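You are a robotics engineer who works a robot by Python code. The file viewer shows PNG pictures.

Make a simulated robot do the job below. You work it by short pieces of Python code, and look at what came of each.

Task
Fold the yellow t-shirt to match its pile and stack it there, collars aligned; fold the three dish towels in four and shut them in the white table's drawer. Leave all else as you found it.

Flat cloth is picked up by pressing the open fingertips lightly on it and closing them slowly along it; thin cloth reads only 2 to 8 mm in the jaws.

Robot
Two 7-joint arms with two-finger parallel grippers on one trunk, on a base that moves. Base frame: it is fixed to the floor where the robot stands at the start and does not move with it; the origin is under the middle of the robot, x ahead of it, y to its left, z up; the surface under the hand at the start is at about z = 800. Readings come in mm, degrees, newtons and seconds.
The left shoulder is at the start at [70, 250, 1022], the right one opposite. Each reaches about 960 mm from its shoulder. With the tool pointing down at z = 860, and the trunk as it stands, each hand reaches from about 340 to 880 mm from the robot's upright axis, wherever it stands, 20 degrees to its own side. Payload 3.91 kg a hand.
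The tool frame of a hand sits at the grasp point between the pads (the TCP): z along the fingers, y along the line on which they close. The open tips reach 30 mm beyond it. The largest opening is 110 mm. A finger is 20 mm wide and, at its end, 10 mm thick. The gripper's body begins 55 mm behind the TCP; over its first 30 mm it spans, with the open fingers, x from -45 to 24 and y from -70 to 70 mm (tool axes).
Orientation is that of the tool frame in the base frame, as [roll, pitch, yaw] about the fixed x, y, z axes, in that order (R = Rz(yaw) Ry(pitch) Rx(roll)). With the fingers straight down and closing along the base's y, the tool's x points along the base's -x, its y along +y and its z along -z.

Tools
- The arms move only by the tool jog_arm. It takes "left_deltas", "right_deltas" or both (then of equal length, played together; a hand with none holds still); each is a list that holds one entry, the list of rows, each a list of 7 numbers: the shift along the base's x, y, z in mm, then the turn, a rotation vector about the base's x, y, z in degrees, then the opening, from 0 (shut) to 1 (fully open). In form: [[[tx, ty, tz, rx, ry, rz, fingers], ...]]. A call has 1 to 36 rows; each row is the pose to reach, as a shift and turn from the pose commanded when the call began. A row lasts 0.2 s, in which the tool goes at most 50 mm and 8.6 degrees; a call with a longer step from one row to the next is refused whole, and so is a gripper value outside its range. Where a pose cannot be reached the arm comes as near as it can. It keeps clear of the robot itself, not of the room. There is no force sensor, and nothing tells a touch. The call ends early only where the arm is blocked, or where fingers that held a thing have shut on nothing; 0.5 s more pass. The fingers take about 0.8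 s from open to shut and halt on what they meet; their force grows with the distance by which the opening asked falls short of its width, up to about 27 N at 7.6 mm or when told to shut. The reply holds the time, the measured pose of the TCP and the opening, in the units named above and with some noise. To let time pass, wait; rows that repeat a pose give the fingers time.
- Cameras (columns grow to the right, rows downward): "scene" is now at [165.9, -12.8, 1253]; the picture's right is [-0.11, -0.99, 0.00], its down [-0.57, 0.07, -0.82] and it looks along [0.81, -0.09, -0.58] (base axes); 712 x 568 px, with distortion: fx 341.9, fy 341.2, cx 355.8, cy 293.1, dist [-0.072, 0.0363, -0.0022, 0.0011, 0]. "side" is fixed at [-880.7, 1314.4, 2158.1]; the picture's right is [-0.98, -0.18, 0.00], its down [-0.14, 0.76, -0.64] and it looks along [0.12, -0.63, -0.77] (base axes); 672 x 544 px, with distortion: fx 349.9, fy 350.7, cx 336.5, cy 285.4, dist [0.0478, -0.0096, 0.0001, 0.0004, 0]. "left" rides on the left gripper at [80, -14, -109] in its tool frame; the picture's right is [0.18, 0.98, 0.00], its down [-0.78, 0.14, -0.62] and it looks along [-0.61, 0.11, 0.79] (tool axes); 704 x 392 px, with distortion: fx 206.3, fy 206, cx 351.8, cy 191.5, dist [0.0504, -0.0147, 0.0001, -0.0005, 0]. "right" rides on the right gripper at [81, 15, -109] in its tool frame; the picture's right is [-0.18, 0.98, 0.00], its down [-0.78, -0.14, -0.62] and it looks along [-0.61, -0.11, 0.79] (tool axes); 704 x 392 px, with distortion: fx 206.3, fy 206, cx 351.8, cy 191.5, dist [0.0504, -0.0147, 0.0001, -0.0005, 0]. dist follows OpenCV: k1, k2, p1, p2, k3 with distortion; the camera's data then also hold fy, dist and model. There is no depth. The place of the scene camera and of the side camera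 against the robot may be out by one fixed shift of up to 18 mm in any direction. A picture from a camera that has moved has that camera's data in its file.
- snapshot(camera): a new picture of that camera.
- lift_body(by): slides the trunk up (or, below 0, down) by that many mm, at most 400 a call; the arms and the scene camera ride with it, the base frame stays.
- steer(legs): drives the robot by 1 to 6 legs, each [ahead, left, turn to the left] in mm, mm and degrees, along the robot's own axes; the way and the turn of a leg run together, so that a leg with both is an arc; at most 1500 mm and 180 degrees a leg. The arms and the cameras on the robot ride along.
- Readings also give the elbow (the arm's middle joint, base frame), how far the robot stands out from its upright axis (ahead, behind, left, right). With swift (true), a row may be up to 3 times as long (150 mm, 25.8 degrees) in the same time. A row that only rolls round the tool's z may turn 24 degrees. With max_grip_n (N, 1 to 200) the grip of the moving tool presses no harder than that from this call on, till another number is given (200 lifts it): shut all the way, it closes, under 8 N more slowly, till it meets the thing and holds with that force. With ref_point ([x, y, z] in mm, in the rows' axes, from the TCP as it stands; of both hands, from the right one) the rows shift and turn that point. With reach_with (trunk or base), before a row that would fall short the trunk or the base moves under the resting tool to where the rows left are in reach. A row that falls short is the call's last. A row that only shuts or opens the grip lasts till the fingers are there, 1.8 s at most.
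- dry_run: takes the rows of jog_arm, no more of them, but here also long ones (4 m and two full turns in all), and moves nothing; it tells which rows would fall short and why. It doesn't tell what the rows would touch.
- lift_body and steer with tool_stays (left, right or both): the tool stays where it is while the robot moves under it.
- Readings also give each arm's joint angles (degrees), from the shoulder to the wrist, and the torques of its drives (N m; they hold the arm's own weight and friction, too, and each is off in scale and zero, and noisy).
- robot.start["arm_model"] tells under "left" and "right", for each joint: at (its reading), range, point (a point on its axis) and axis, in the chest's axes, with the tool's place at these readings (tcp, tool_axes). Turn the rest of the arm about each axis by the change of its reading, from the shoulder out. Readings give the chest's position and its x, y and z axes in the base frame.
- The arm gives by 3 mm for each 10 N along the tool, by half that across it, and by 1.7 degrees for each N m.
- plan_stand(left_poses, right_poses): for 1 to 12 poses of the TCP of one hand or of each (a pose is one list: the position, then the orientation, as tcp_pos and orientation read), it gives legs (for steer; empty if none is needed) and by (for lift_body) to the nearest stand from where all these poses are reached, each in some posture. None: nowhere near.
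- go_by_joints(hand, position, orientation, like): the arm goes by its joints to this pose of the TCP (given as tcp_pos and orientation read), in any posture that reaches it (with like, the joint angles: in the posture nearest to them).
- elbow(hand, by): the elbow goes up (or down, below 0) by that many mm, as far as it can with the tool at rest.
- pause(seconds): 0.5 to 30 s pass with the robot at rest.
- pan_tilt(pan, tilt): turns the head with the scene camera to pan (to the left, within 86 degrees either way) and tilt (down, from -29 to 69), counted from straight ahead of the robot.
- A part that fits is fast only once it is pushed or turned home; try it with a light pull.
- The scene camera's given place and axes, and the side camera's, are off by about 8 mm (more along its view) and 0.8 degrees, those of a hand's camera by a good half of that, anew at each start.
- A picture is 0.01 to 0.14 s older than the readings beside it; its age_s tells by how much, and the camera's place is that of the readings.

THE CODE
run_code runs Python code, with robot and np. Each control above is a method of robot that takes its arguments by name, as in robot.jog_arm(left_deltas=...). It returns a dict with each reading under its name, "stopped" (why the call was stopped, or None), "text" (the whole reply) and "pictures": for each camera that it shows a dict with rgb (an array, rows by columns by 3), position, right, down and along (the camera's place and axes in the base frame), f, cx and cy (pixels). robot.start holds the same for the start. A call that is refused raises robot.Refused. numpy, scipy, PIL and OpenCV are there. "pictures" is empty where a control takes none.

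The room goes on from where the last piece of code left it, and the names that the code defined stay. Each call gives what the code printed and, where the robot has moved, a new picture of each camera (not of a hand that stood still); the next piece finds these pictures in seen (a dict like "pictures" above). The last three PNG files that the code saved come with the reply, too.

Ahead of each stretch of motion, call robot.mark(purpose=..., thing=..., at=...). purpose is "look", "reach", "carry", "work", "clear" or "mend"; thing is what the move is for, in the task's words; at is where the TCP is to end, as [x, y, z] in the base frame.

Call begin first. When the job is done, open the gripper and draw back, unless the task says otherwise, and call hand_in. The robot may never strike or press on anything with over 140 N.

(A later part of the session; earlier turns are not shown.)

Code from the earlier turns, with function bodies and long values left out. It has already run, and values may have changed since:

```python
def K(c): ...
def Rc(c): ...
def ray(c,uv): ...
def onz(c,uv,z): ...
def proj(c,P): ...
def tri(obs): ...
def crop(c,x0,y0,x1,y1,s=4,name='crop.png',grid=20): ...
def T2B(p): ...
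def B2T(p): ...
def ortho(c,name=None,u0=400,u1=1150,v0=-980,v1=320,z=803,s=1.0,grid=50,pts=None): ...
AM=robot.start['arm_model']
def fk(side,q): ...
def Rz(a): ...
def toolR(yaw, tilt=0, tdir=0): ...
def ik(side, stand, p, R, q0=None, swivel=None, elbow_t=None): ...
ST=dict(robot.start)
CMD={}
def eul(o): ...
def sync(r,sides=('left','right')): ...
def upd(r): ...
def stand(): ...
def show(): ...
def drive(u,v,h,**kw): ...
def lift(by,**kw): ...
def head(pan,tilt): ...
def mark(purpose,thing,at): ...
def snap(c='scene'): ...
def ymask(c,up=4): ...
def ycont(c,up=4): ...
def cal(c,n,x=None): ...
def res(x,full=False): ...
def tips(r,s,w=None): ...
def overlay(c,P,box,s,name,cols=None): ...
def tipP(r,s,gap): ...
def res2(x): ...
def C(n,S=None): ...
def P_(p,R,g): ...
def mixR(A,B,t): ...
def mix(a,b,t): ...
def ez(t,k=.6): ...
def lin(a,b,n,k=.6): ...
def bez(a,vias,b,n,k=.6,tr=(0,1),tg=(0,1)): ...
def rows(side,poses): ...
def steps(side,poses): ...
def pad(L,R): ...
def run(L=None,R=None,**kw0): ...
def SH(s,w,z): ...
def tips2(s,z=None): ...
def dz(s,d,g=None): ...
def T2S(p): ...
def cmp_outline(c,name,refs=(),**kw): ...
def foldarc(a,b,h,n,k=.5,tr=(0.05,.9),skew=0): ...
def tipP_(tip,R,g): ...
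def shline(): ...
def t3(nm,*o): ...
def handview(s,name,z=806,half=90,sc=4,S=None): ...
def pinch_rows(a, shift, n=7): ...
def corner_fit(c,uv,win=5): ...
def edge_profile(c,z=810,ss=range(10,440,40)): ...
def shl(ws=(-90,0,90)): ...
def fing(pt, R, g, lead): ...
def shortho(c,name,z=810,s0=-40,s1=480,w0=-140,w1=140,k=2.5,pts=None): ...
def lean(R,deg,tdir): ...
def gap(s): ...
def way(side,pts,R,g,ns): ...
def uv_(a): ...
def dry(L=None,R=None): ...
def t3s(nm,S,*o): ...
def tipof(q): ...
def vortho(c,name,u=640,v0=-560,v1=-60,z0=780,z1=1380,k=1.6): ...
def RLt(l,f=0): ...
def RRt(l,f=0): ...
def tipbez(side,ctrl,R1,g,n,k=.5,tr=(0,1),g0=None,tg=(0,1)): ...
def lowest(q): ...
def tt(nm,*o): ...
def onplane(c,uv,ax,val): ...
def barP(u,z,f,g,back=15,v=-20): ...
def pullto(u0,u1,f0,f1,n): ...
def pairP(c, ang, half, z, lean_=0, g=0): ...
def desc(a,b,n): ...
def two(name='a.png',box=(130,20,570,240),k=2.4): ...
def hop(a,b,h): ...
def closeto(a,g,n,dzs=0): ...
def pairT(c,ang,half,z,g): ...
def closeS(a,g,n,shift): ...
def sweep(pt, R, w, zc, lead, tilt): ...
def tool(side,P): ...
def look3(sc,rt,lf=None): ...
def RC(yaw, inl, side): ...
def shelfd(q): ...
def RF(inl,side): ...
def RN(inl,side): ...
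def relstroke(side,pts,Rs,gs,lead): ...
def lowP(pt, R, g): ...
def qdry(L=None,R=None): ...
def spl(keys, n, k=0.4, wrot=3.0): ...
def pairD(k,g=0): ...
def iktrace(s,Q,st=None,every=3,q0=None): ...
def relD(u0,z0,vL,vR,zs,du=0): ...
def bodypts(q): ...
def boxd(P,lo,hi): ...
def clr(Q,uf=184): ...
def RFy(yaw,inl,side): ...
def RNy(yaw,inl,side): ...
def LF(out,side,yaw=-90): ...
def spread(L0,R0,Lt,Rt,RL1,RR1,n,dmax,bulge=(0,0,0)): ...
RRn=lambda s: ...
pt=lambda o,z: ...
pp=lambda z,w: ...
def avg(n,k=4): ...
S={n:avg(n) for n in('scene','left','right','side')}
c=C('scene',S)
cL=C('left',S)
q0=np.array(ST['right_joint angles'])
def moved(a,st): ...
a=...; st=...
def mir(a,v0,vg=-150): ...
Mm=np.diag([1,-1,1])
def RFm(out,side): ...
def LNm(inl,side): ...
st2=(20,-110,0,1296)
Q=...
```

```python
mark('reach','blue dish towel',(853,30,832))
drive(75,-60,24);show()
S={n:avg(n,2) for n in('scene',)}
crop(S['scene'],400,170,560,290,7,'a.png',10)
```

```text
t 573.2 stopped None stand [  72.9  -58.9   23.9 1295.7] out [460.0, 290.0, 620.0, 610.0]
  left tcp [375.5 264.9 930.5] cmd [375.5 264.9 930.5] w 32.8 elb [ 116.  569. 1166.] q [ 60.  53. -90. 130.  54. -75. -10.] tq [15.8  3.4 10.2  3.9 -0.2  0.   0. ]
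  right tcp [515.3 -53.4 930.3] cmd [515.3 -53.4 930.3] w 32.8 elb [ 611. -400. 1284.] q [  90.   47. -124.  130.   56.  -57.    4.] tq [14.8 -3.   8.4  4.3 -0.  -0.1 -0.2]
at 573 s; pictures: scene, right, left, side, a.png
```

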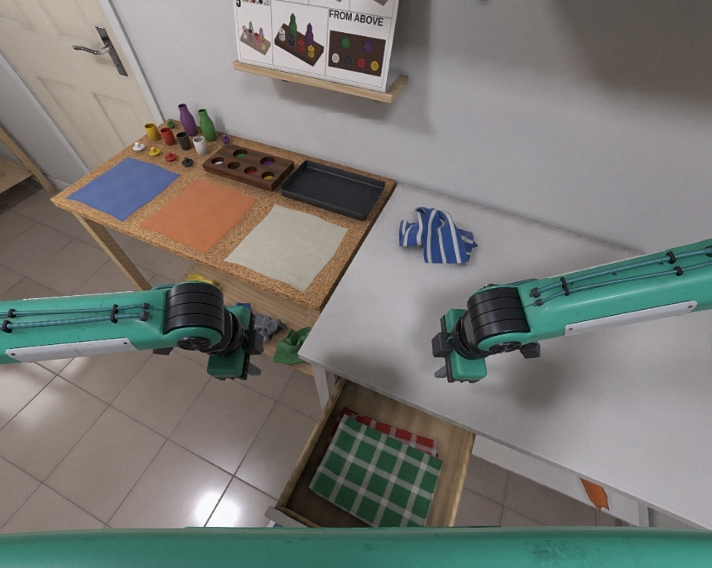

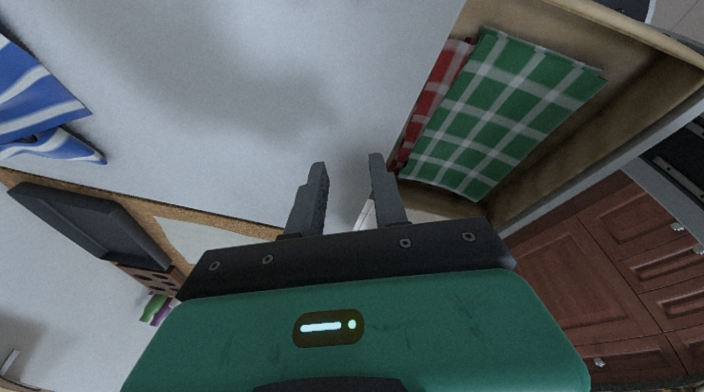

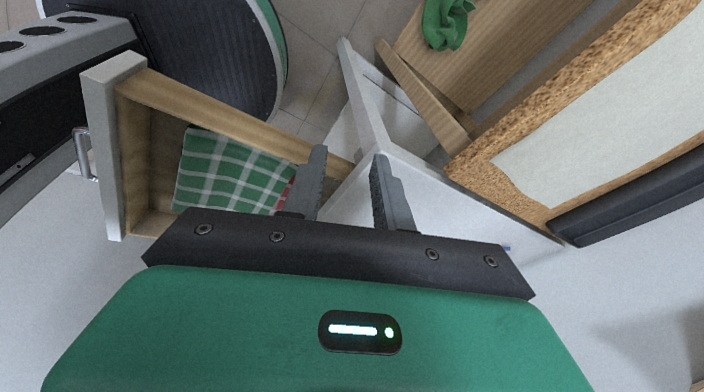

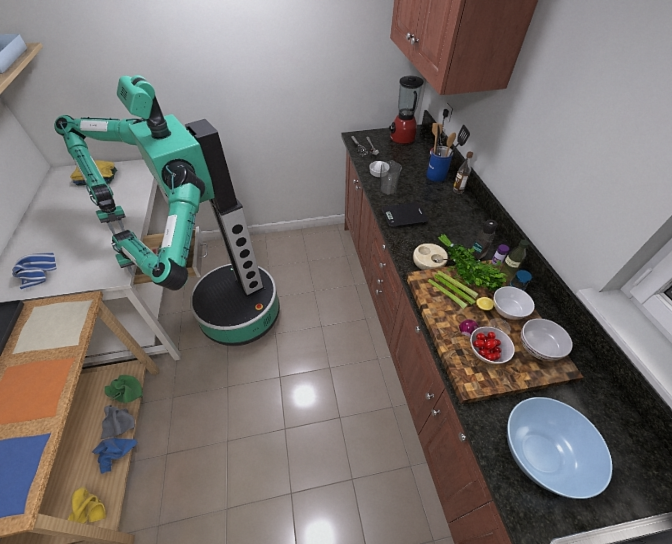

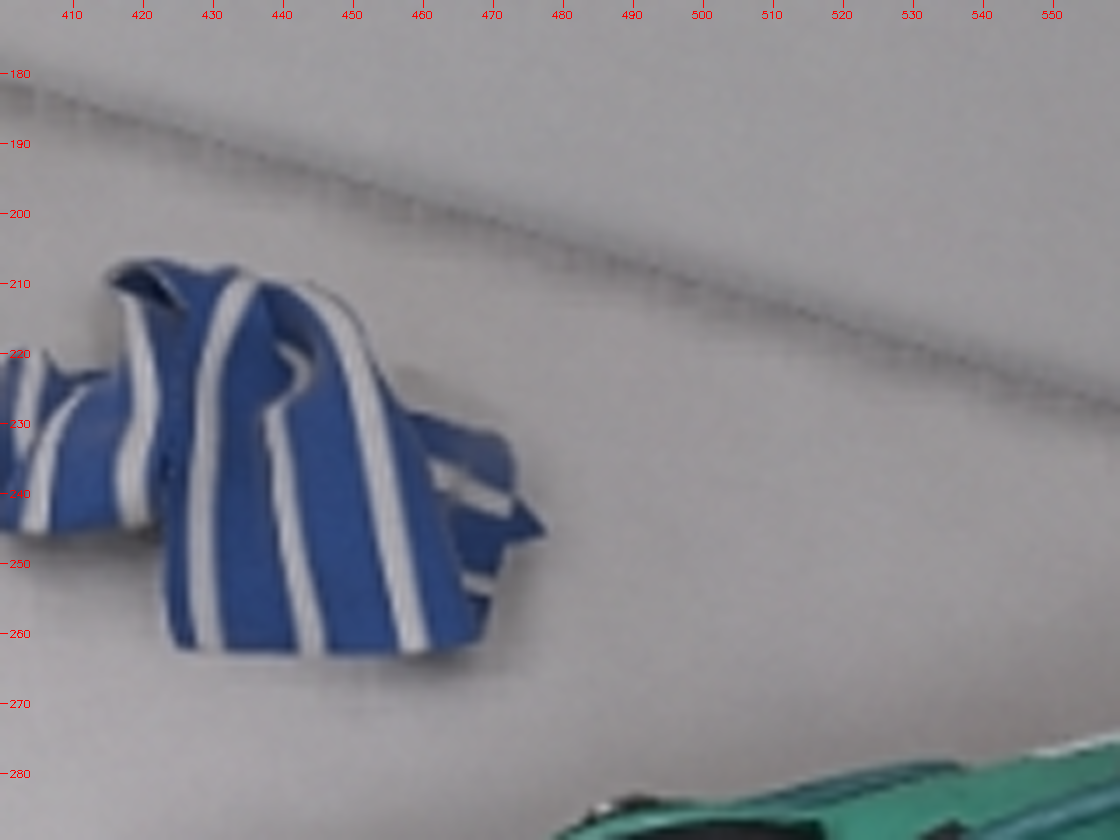

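```python
S['right']=avg('right',3);S0=S
A=t3s('A',S,('scene',(425,262)),('right',(92,113)))
print(onplane(C('scene',S),(425,262),2,805),onplane(C('scene',S),(444,263),2,807))
R=tipbez('right',[(650,-30,930),(845,25,930),(853,26,858)],toolR(195,0,0),.33,16)
t=qdry(None,R);print(t)
if 'every row' in t:
    mark('reach','blue dish towel',R[-1]['p'])
    run(None,R);show()
    S={n:avg(n,3) for n in('scene','right')}
    crop(S['scene'],380,190,500,290,8,'a.png',10);crop(S['right'],220,0,500,230,4,'b.png',20)
```

```text
A [840.4  59.5 800.8] [ 3.6 11.7]
[825.2  62.9 805. ] [840.9  15.  807. ]
every row is in reach
t 576.9 stopped None stand [  73.   -59.    23.9 1294.8] out [850.0, 290.0, 630.0, 470.0]
  left tcp [377.  265.6 929.8] cmd [375.5 264.9 930.5] w 32.8 elb [ 116.  569. 1166.] q [ 60.  53. -90. 131.  54. -75. -10.] tq [15.1  4.5 10.1  4.  -0.3  0.   0.1]
  right tcp [854.1  27.  887.7] cmd [853.  26. 888.] w 35.9 elb [ 632. -232. 1234.] q [  82.   22. -113.   52.  100.  -65. -142.] tq [24.3 -0.2  8.8 -2.3 -0.  -0.2 -0.1]
at 577 s; pictures: scene, right, side, a.png, b.png
```

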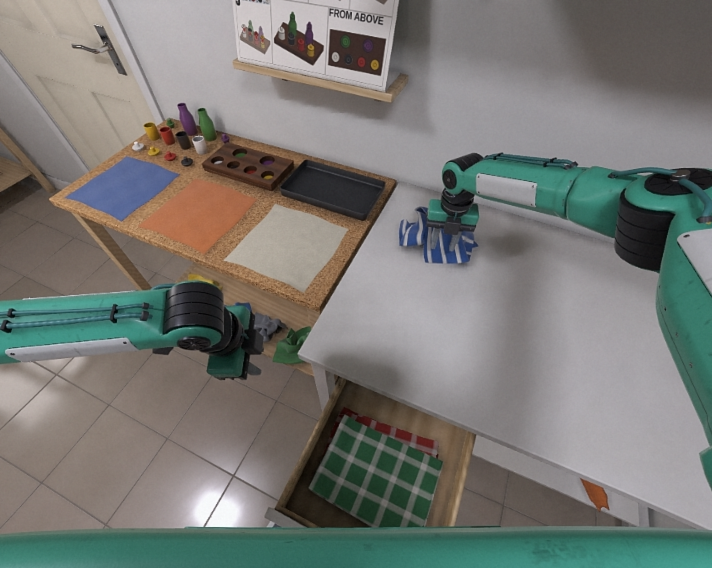

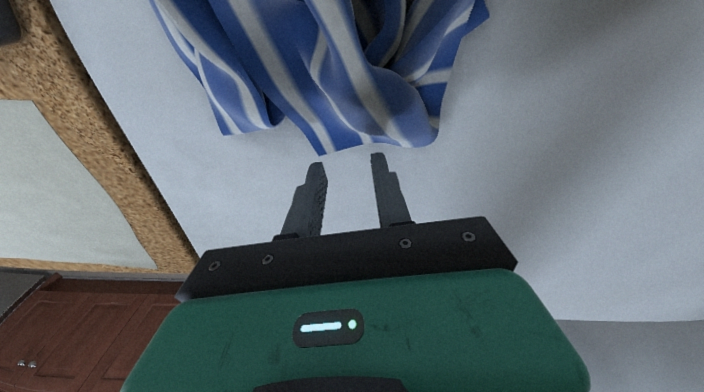

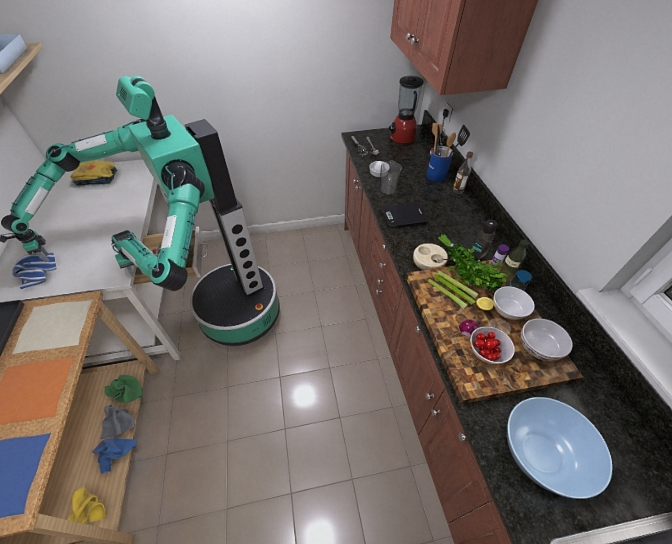

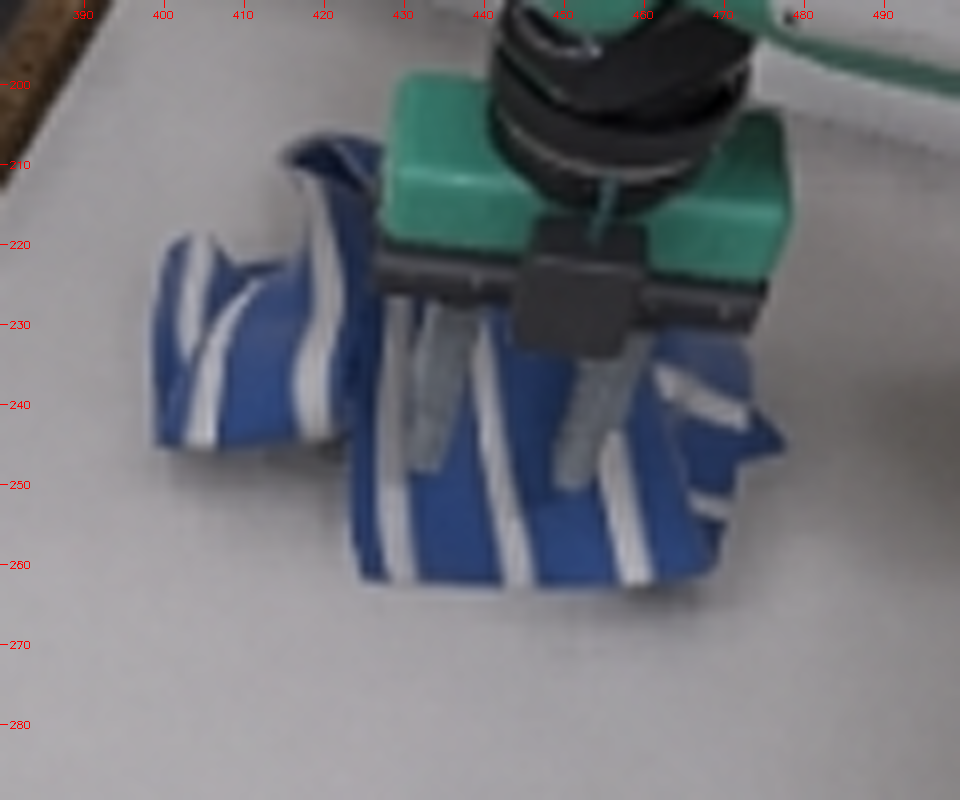

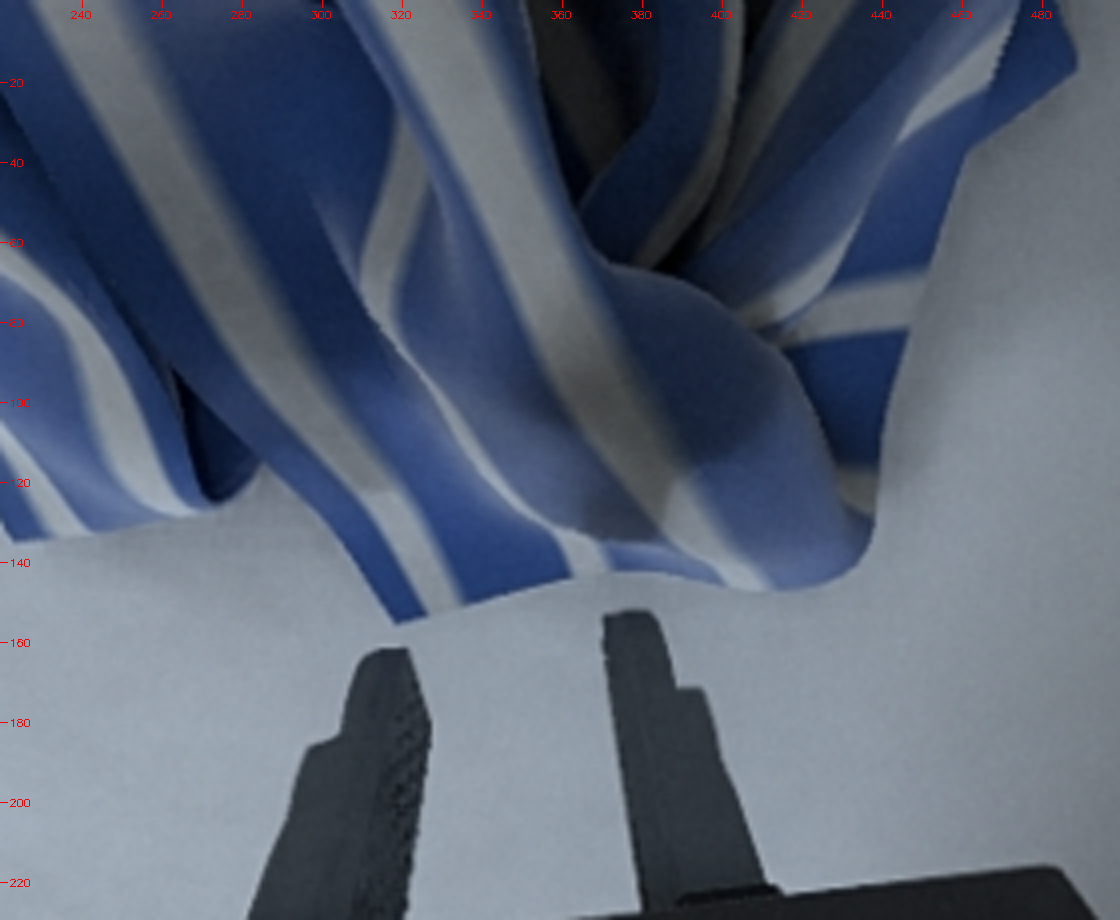

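```python
cR=C('right',S)
A=t3s('A',S,('scene',(425,262)),('right',(318.5,155.5)))
s1=t3s('s1',S,('scene',(429.5,262.3)),('right',(331,152)))
s2=t3s('s2',S,('scene',(444.2,263)),('right',(367.5,143)))
s3=t3s('s3',S,('scene',(459,262.5)),('right',(407,146)))
for uv in[(318.5,155.5),(331,152),(367.5,143),(303,133),(285,115)]:
    print(uv,[onplane(cR,uv,2,z).round(1) for z in(804,807,812,820)])
# two right-camera views
tt('A2',(C('right',S0),(92,113)),(cR,(318.5,155.5)))
print(tips2('right',803).round(0))
```

```text
A [830.9  62.2 797.5] [0.7 1.7]
s1 [835.8  49.7 796.5] [1.1 2.7]
s2 [849.9  11.9 797.3] [1.3 3.2]
s3 [856.1 -24.9 811.4] [1.6 4.5]
(318.5, 155.5) [array([834.6,  59.4, 804. ]), array([836.3,  59. , 807. ]), array([839. ,  58.3, 812. ]), array([843.5,  57.1, 820. ])]
(331, 152) [array([839.9,  46.2, 804. ]), array([841.5,  46. , 807. ]), array([844.1,  45.6, 812. ]), array([848.3,  45. , 820. ])]
(367.5, 143) [array([853.2,   9.2, 804. ]), array([854.6,   9.6, 807. ]), array([856.9,  10.1, 812. ]), array([860.5,  11.1, 820. ])]
(303, 133) [array([858.2,  74.1, 804. ]), array([859.6,  73.4, 807. ]), array([861.7,  72.3, 812. ]), array([865.2,  70.6, 820. ])]
(285, 115) [array([874.3,  89.5, 804. ]), array([875.3,  88.6, 807. ]), array([877.1,  87.1, 812. ]), array([879.9,  84.8, 820. ])]
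A2 [840.5  55.1 811. ] [3.5 3.5]
[[840.  42. 803.]
 [859.  47. 803.]
 [837.  52. 803.]
 [856.  57. 803.]
 [849.   7. 803.]
 [868.  12. 803.]
 [852.  -3. 803.]
 [871.   3. 803.]]
at 577 s; pictures: none, as the robot has not moved
```

```python
d=np.array([.35,-.937,0]);nn=np.array([.937,.35,0])
Pc=np.array([835.3,59.2,802])+31*d+13.5*nn;print(Pc)
Rp=toolR(200.5,0,0)
R=tipbez('right',[Pc+[0,0,25],Pc],Rp,.33,7,.7,tr=(0,.6))
mark('reach','blue dish towel',R[-1]['p'])
run(None,R);show();print(gap('right'))
S={n:avg(n,3) for n in('scene','right')}
crop(S['scene'],380,190,500,290,8,'a.png',10);crop(S['right'],250,60,450,230,6,'b.png',20)
```

```text
[858.8  34.9 802. ]
t 578.7 stopped None stand [  73.   -59.    23.9 1295. ] out [860.0, 290.0, 630.0, 430.0]
  left tcp [376.1 265.6 930.1] cmd [375.5 264.9 930.5] w 32.8 elb [ 116.  569. 1166.] q [ 60.  53. -90. 130.  54. -75. -10.] tq [15.   3.6 10.1  3.9 -0.2  0.1  0. ]
  right tcp [860.3  35.9 835.1] cmd [858.8  34.9 832. ] w 35.9 elb [ 619. -197. 1193.] q [  76.   17. -112.   40.  102.  -62. -153.] tq [20.2  0.3  4.8 -1.5 -0.1 -0.3 -0.1]
3.1
at 579 s; pictures: scene, right, side, a.png, b.png
```

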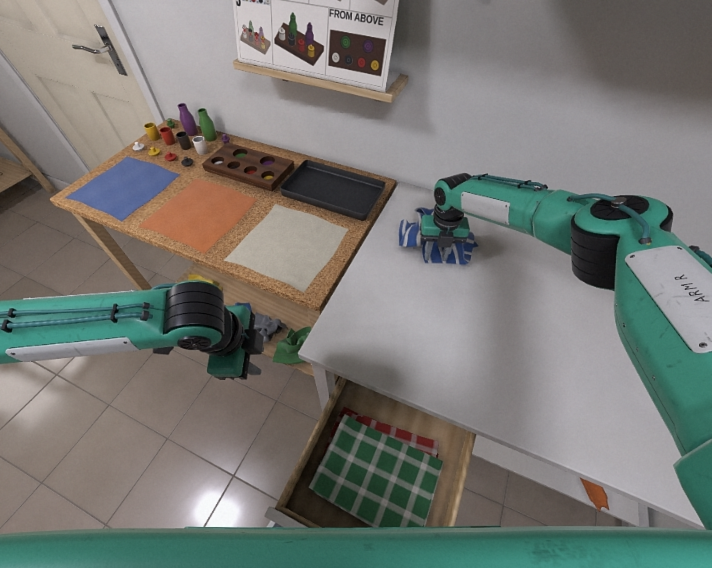

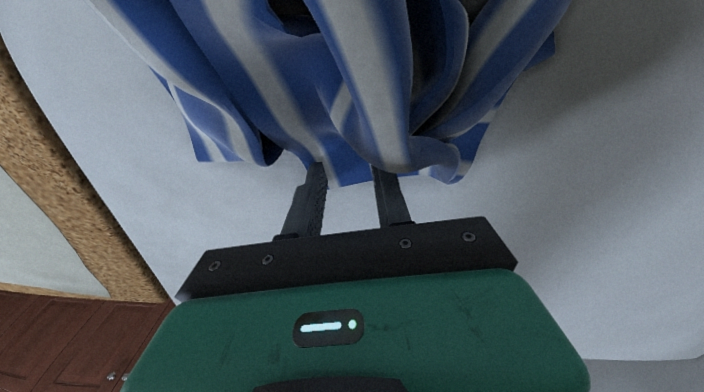

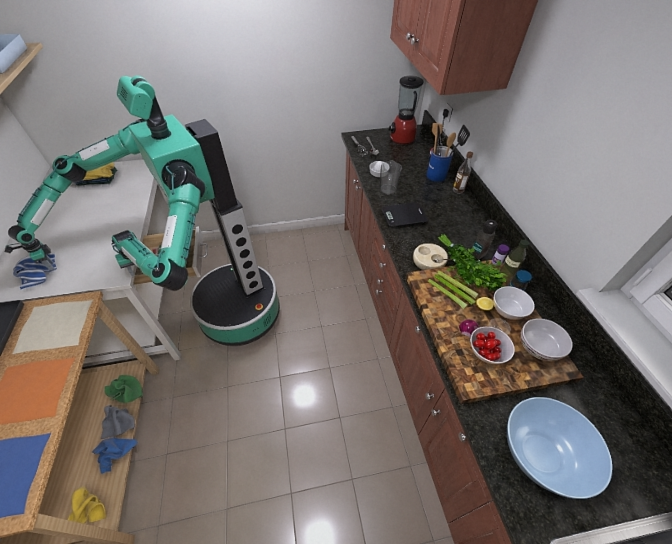

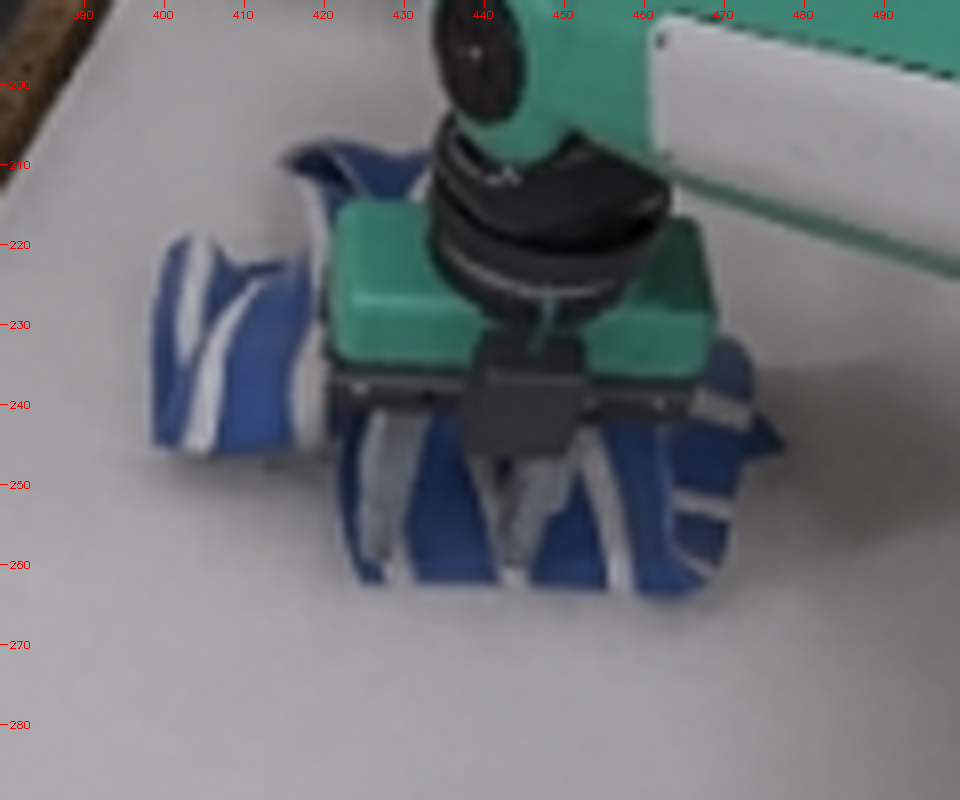

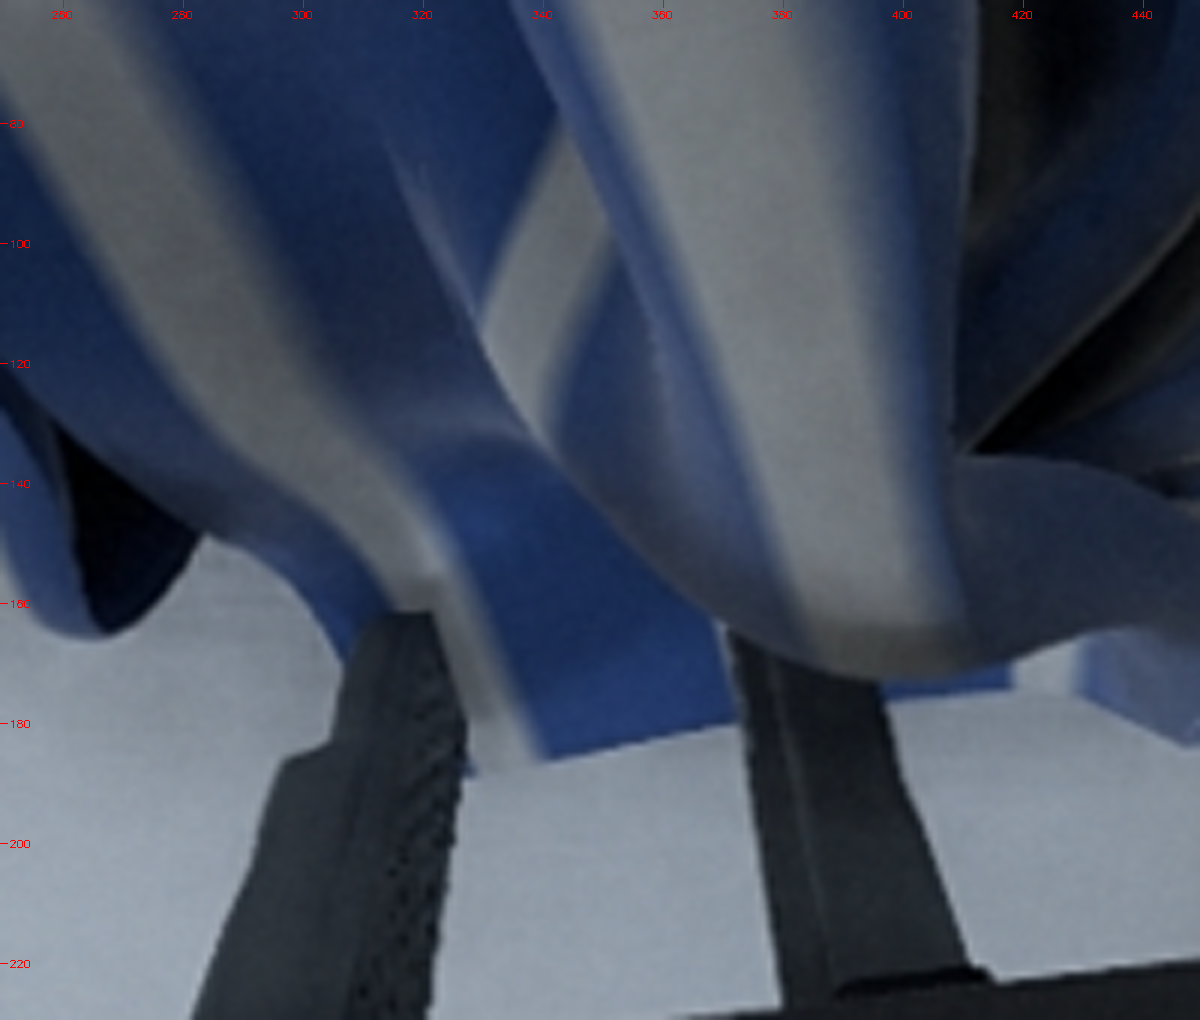

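```python
R=closeS(CMD['right'],0,8,d);R+=[R[-1]]
mark('reach','blue dish towel',R[-1]['p'])
run(None,R);show();print(gap('right'))
S={n:avg(n,3) for n in('scene','right')}
crop(S['scene'],380,190,500,290,8,'a.png',10);crop(S['right'],250,60,450,230,6,'b.png',20)
```

```text
t 581.4 stopped None stand [  73.   -59.    23.9 1294.8] out [860.0, 290.0, 630.0, 440.0]
  left tcp [376.5 265.9 929.9] cmd [375.5 264.9 930.5] w 32.8 elb [ 116.  569. 1166.] q [ 60.  53. -90. 130.  54. -75. -10.] tq [15.2  4.2 10.2  4.3 -0.3 -0.   0.1]
  right tcp [866.9  20.4 835.1] cmd [865.2  17.9 832. ] w 2.7 elb [ 621. -208. 1194.] q [  76.   18. -112.   41.  101.  -62. -154.] tq [20.3  1.8  4.2 -2.4 -0.3 -0.5 -0.2]
3.1
at 581 s; pictures: scene, right, side, a.png, b.png
```

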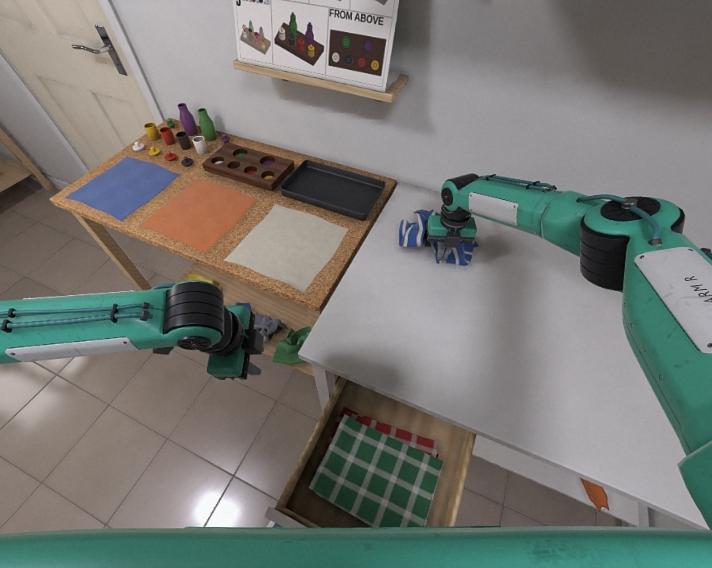

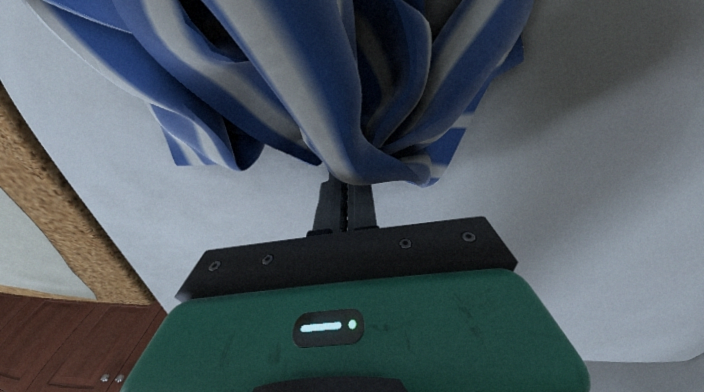

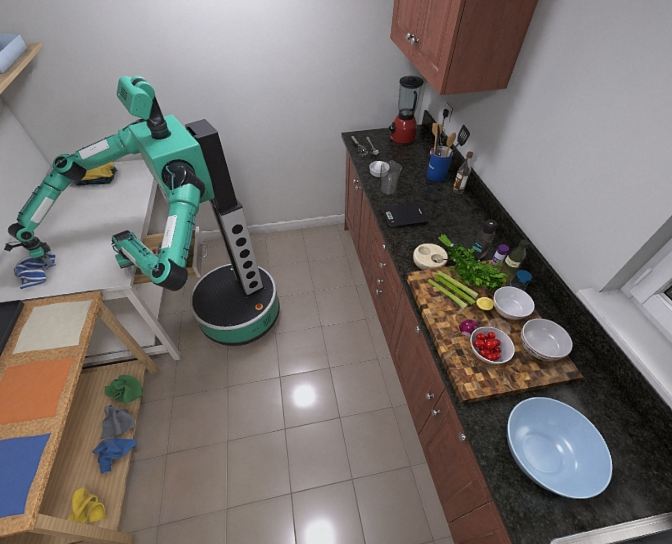

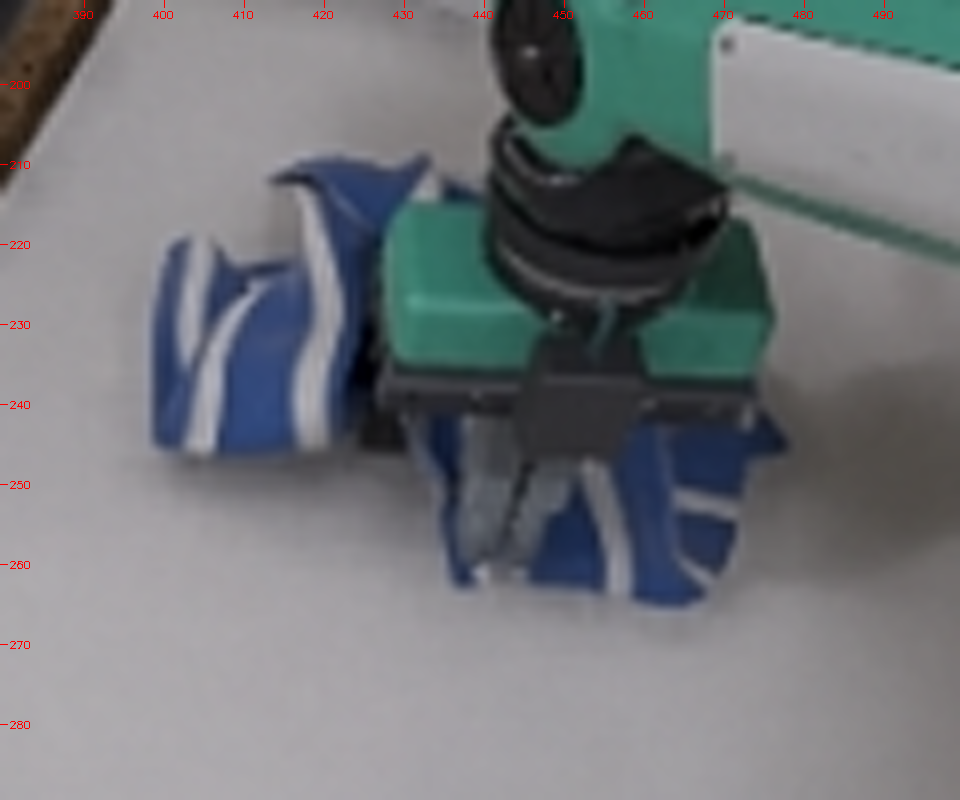

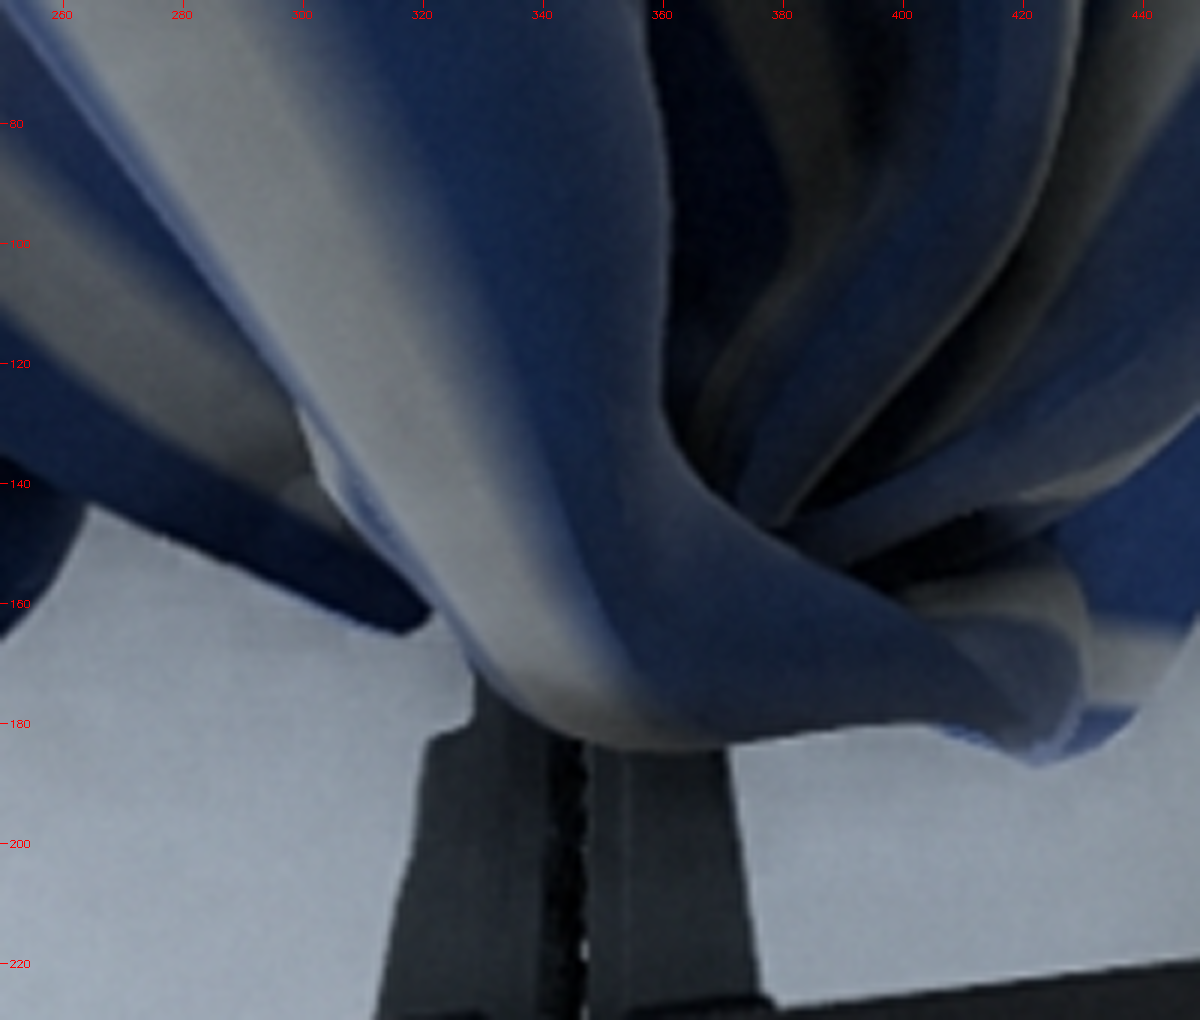

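```python
Rh=lean(toolR(90+23.9,0,0),25,60+23.9)
R=tipbez('right',[(850,15,1010),(650,15,1090),(648,12,1375)],Rh,0,24,.5,tr=(.1,1))
print(min(shelfd(q) for q in R));iktrace('right',R,None,4)
t=qdry(None,R);print(t)
if 'every row' in t:
    mark('carry','blue dish towel',R[-1]['p'])
    r=run(None,R);show()
```

```text
72.2566947188959
right 0 [  77.   20. -112.   44.  101.  -63. -152.] 0.0 tip [864.  18. 816.] elb [ 629. -216. 1203.] wr [ 864.   18. 1036.]
right 4 [  85.   27. -112.   59.  102.  -66. -138.] 0.0 tip [845.  17. 893.] elb [ 640. -261. 1256.] wr [ 851.    8. 1113.]
right 8 [  94.   35. -111.   77.  104.  -68. -115.] 0.0 tip [799.  16. 986.] elb [ 637. -319. 1312.] wr [ 811.  -11. 1204.]
right 12 [ 104.   43. -109.   94.  107.  -69.  -89.] 0.0 tip [ 735.   15. 1085.] elb [ 619. -375. 1362.] wr [ 750.  -33. 1300.]
right 16 [ 114.   48. -106.  105.  113.  -71.  -64.] 0.0 tip [ 680.   14. 1195.] elb [ 593. -413. 1407.] wr [ 689.  -55. 1404.]
right 20 [ 125.   49. -102.  106.  119.  -76.  -44.] 0.0 tip [ 652.   13. 1307.] elb [ 569. -428. 1451.] wr [ 651.  -72. 1510.]
right 23 [ 130.   48. -101.  102.  123.  -79.  -35.] 0.0 tip [ 648.   12. 1375.] elb [ 555. -428. 1477.] wr [ 638.  -80. 1574.]
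every row is in reach
t 586.6 stopped None stand [  73.   -59.    23.9 1296.5] out [600.0, 290.0, 620.0, 610.0]
  left tcp [376.4 265.1 929.9] cmd [375.5 264.9 930.5] w 32.8 elb [ 116.  569. 1167.] q [ 60.  53. -90. 130.  54. -75. -10.] tq [15.6  4.1 10.3  4.1 -0.2 -0.   0.1]
  right tcp [ 647.2    0.1 1402.2] cmd [ 646.7   -0.6 1402.2] w 2.7 elb [ 550. -429. 1479.] q [ 131.   48. -101.  102.  123.  -78.  -35.] tq [15.7 -9.6 10.6 -5.7  0.2  0.2 -0.2]
at 587 s; pictures: scene, right, side
```

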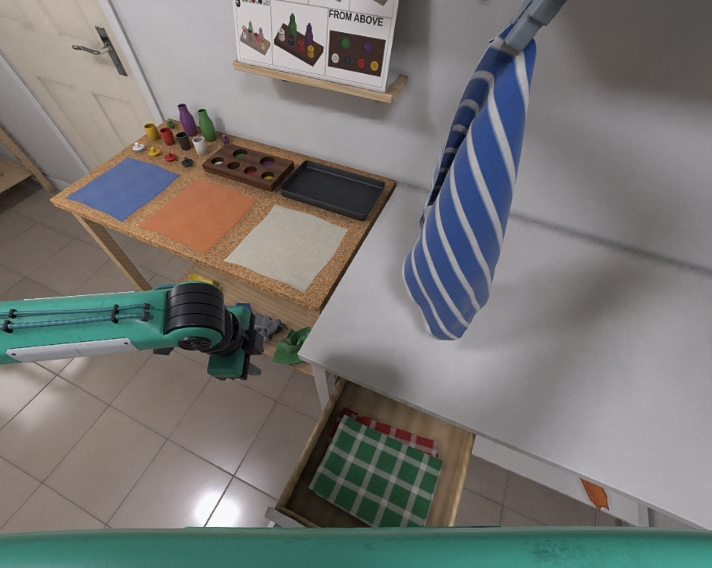

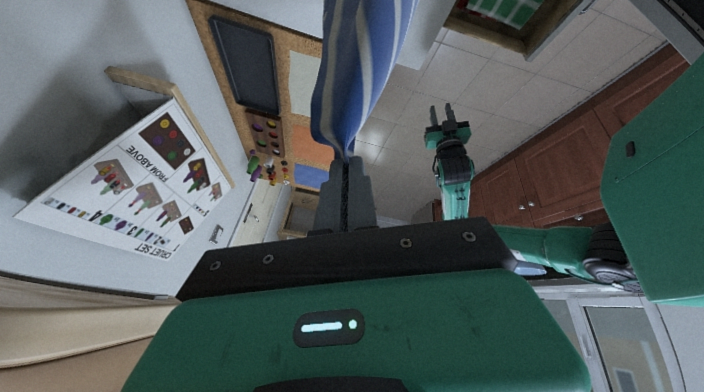

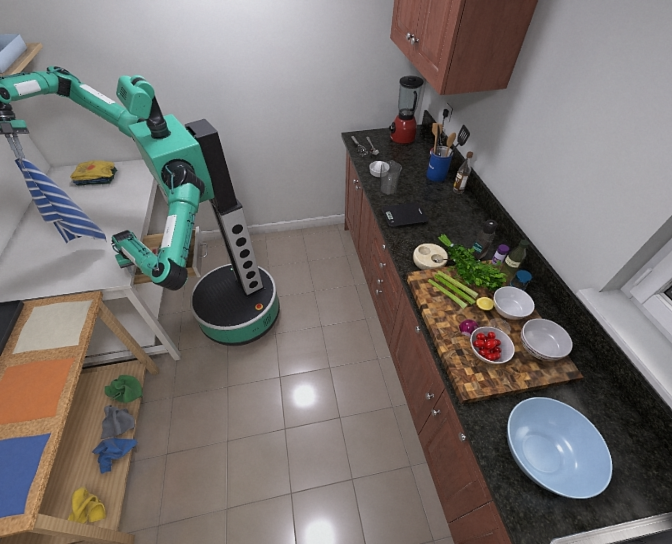

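```python
mark('carry','blue dish towel',(568,-289,1402))
drive(20,-110,0);show()
S={n:avg(n,2) for n in('scene','left','right','side')}
crop(S['scene'],360,0,600,360,3,'a.png',20);crop(S['side'],0,120,150,260,7,'b.png',10)
```

```text
t 589.9 stopped None stand [  17.7 -110.7   -0.2 1296.6] out [600.0, 290.0, 630.0, 610.0]
  left tcp [429.1  62.2 929.2] cmd [429.1  62.2 929.2] w 32.8 elb [ 313.  446. 1167.] q [ 60.  53. -90. 130.  54. -75. -10.] tq [14.8  4.3 10.2  4.5 -0.4 -0.1  0.1]
  right tcp [ 569.2 -290.3 1400.7] cmd [ 569.2 -290.3 1400.7] w 2.7 elb [ 302. -644. 1479.] q [ 131.   48. -101.  102.  123.  -78.  -35.] tq [17.  -8.4 11.5 -5.2  0.2  0.  -0.1]
at 595 s; pictures: scene, right, left, side, a.png, b.png
```

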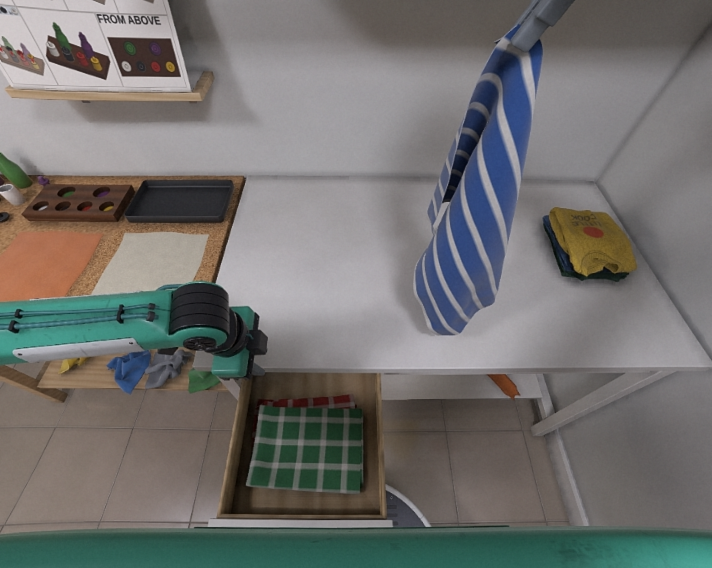

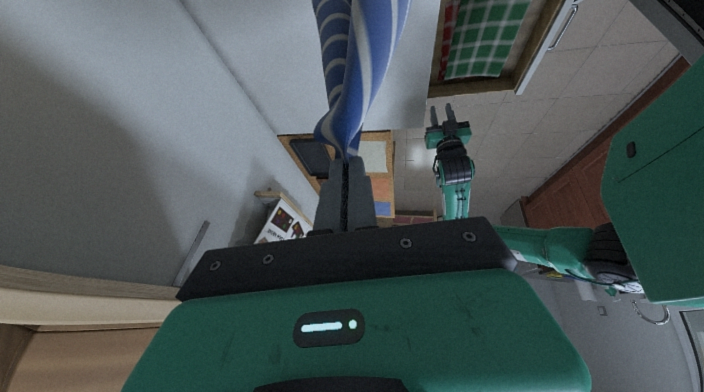

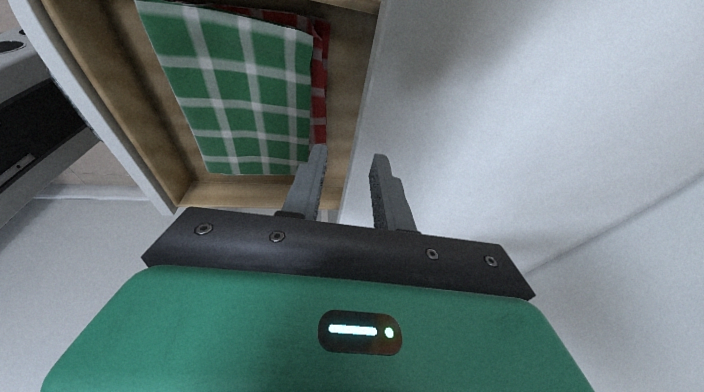

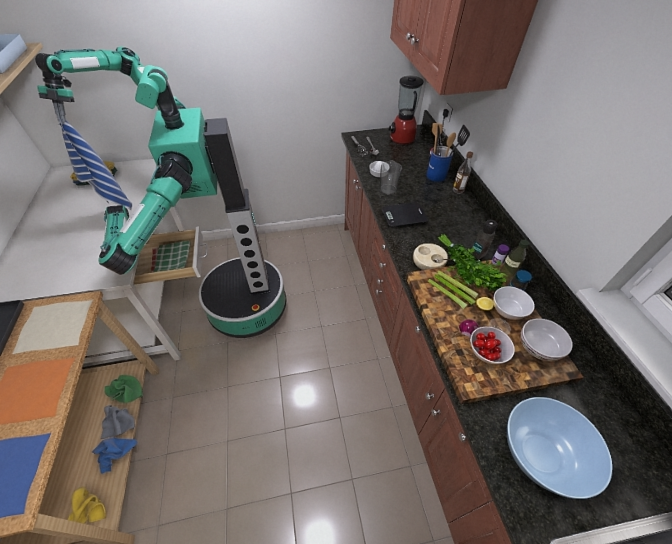

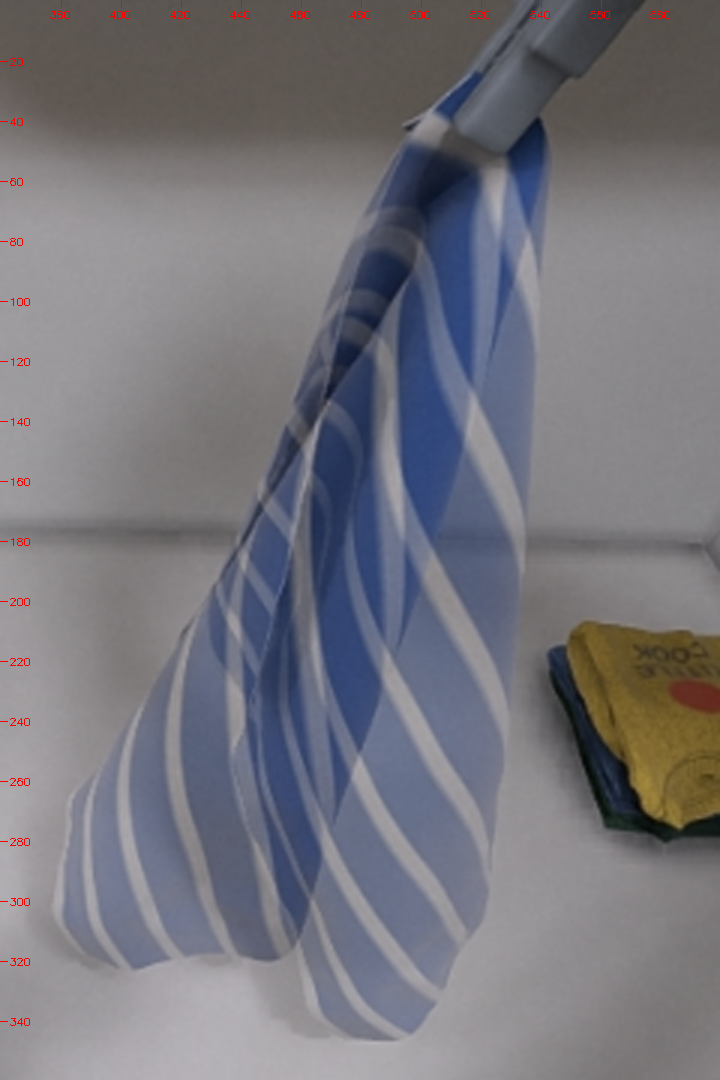

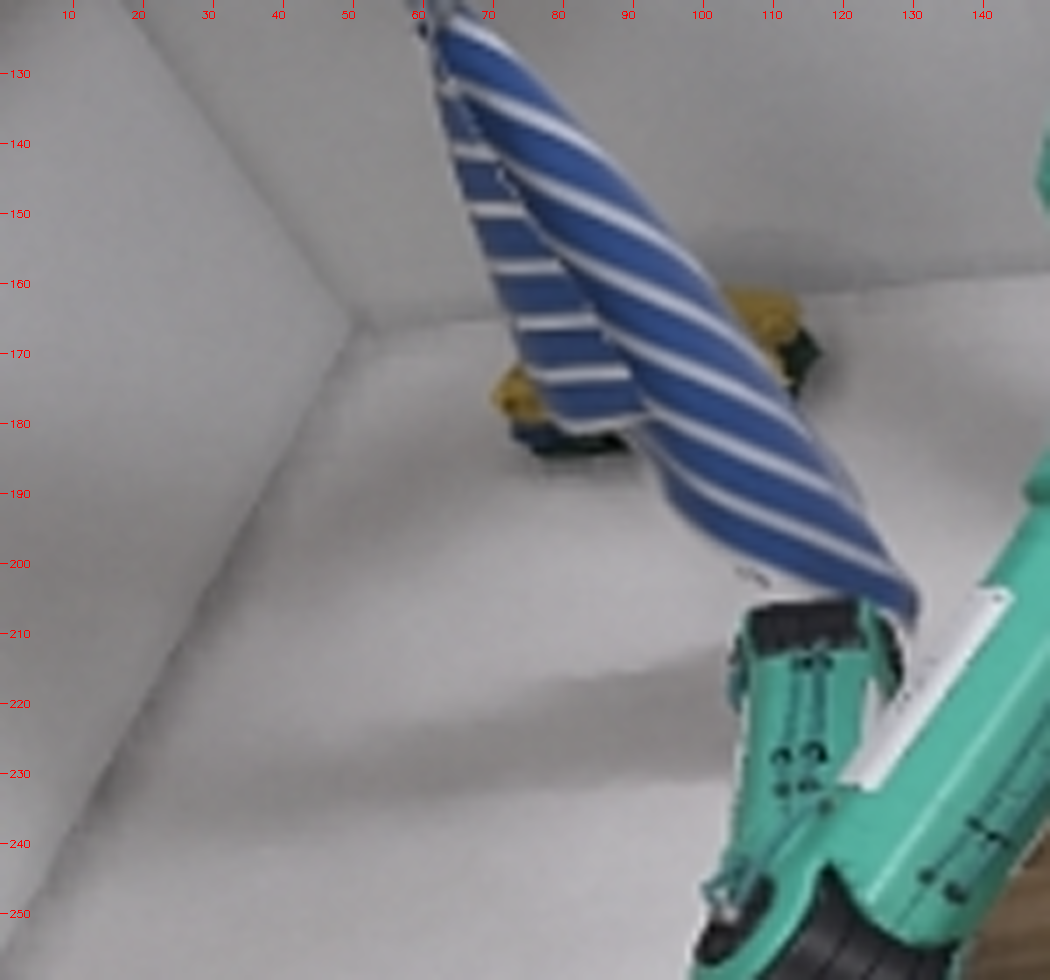

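```python
r=robot.pause(seconds=12);upd(r)
S={n:snap(n) for n in('scene','left','right','side')}
crop(S['scene'],380,0,580,360,3,'a.png',20);crop(S['side'],30,100,150,240,7,'b.png',10);crop(S['right'],270,0,450,190,5,'c.png',20)
```

```text
at 611 s; pictures: scene, side, a.png, b.png, c.png
```

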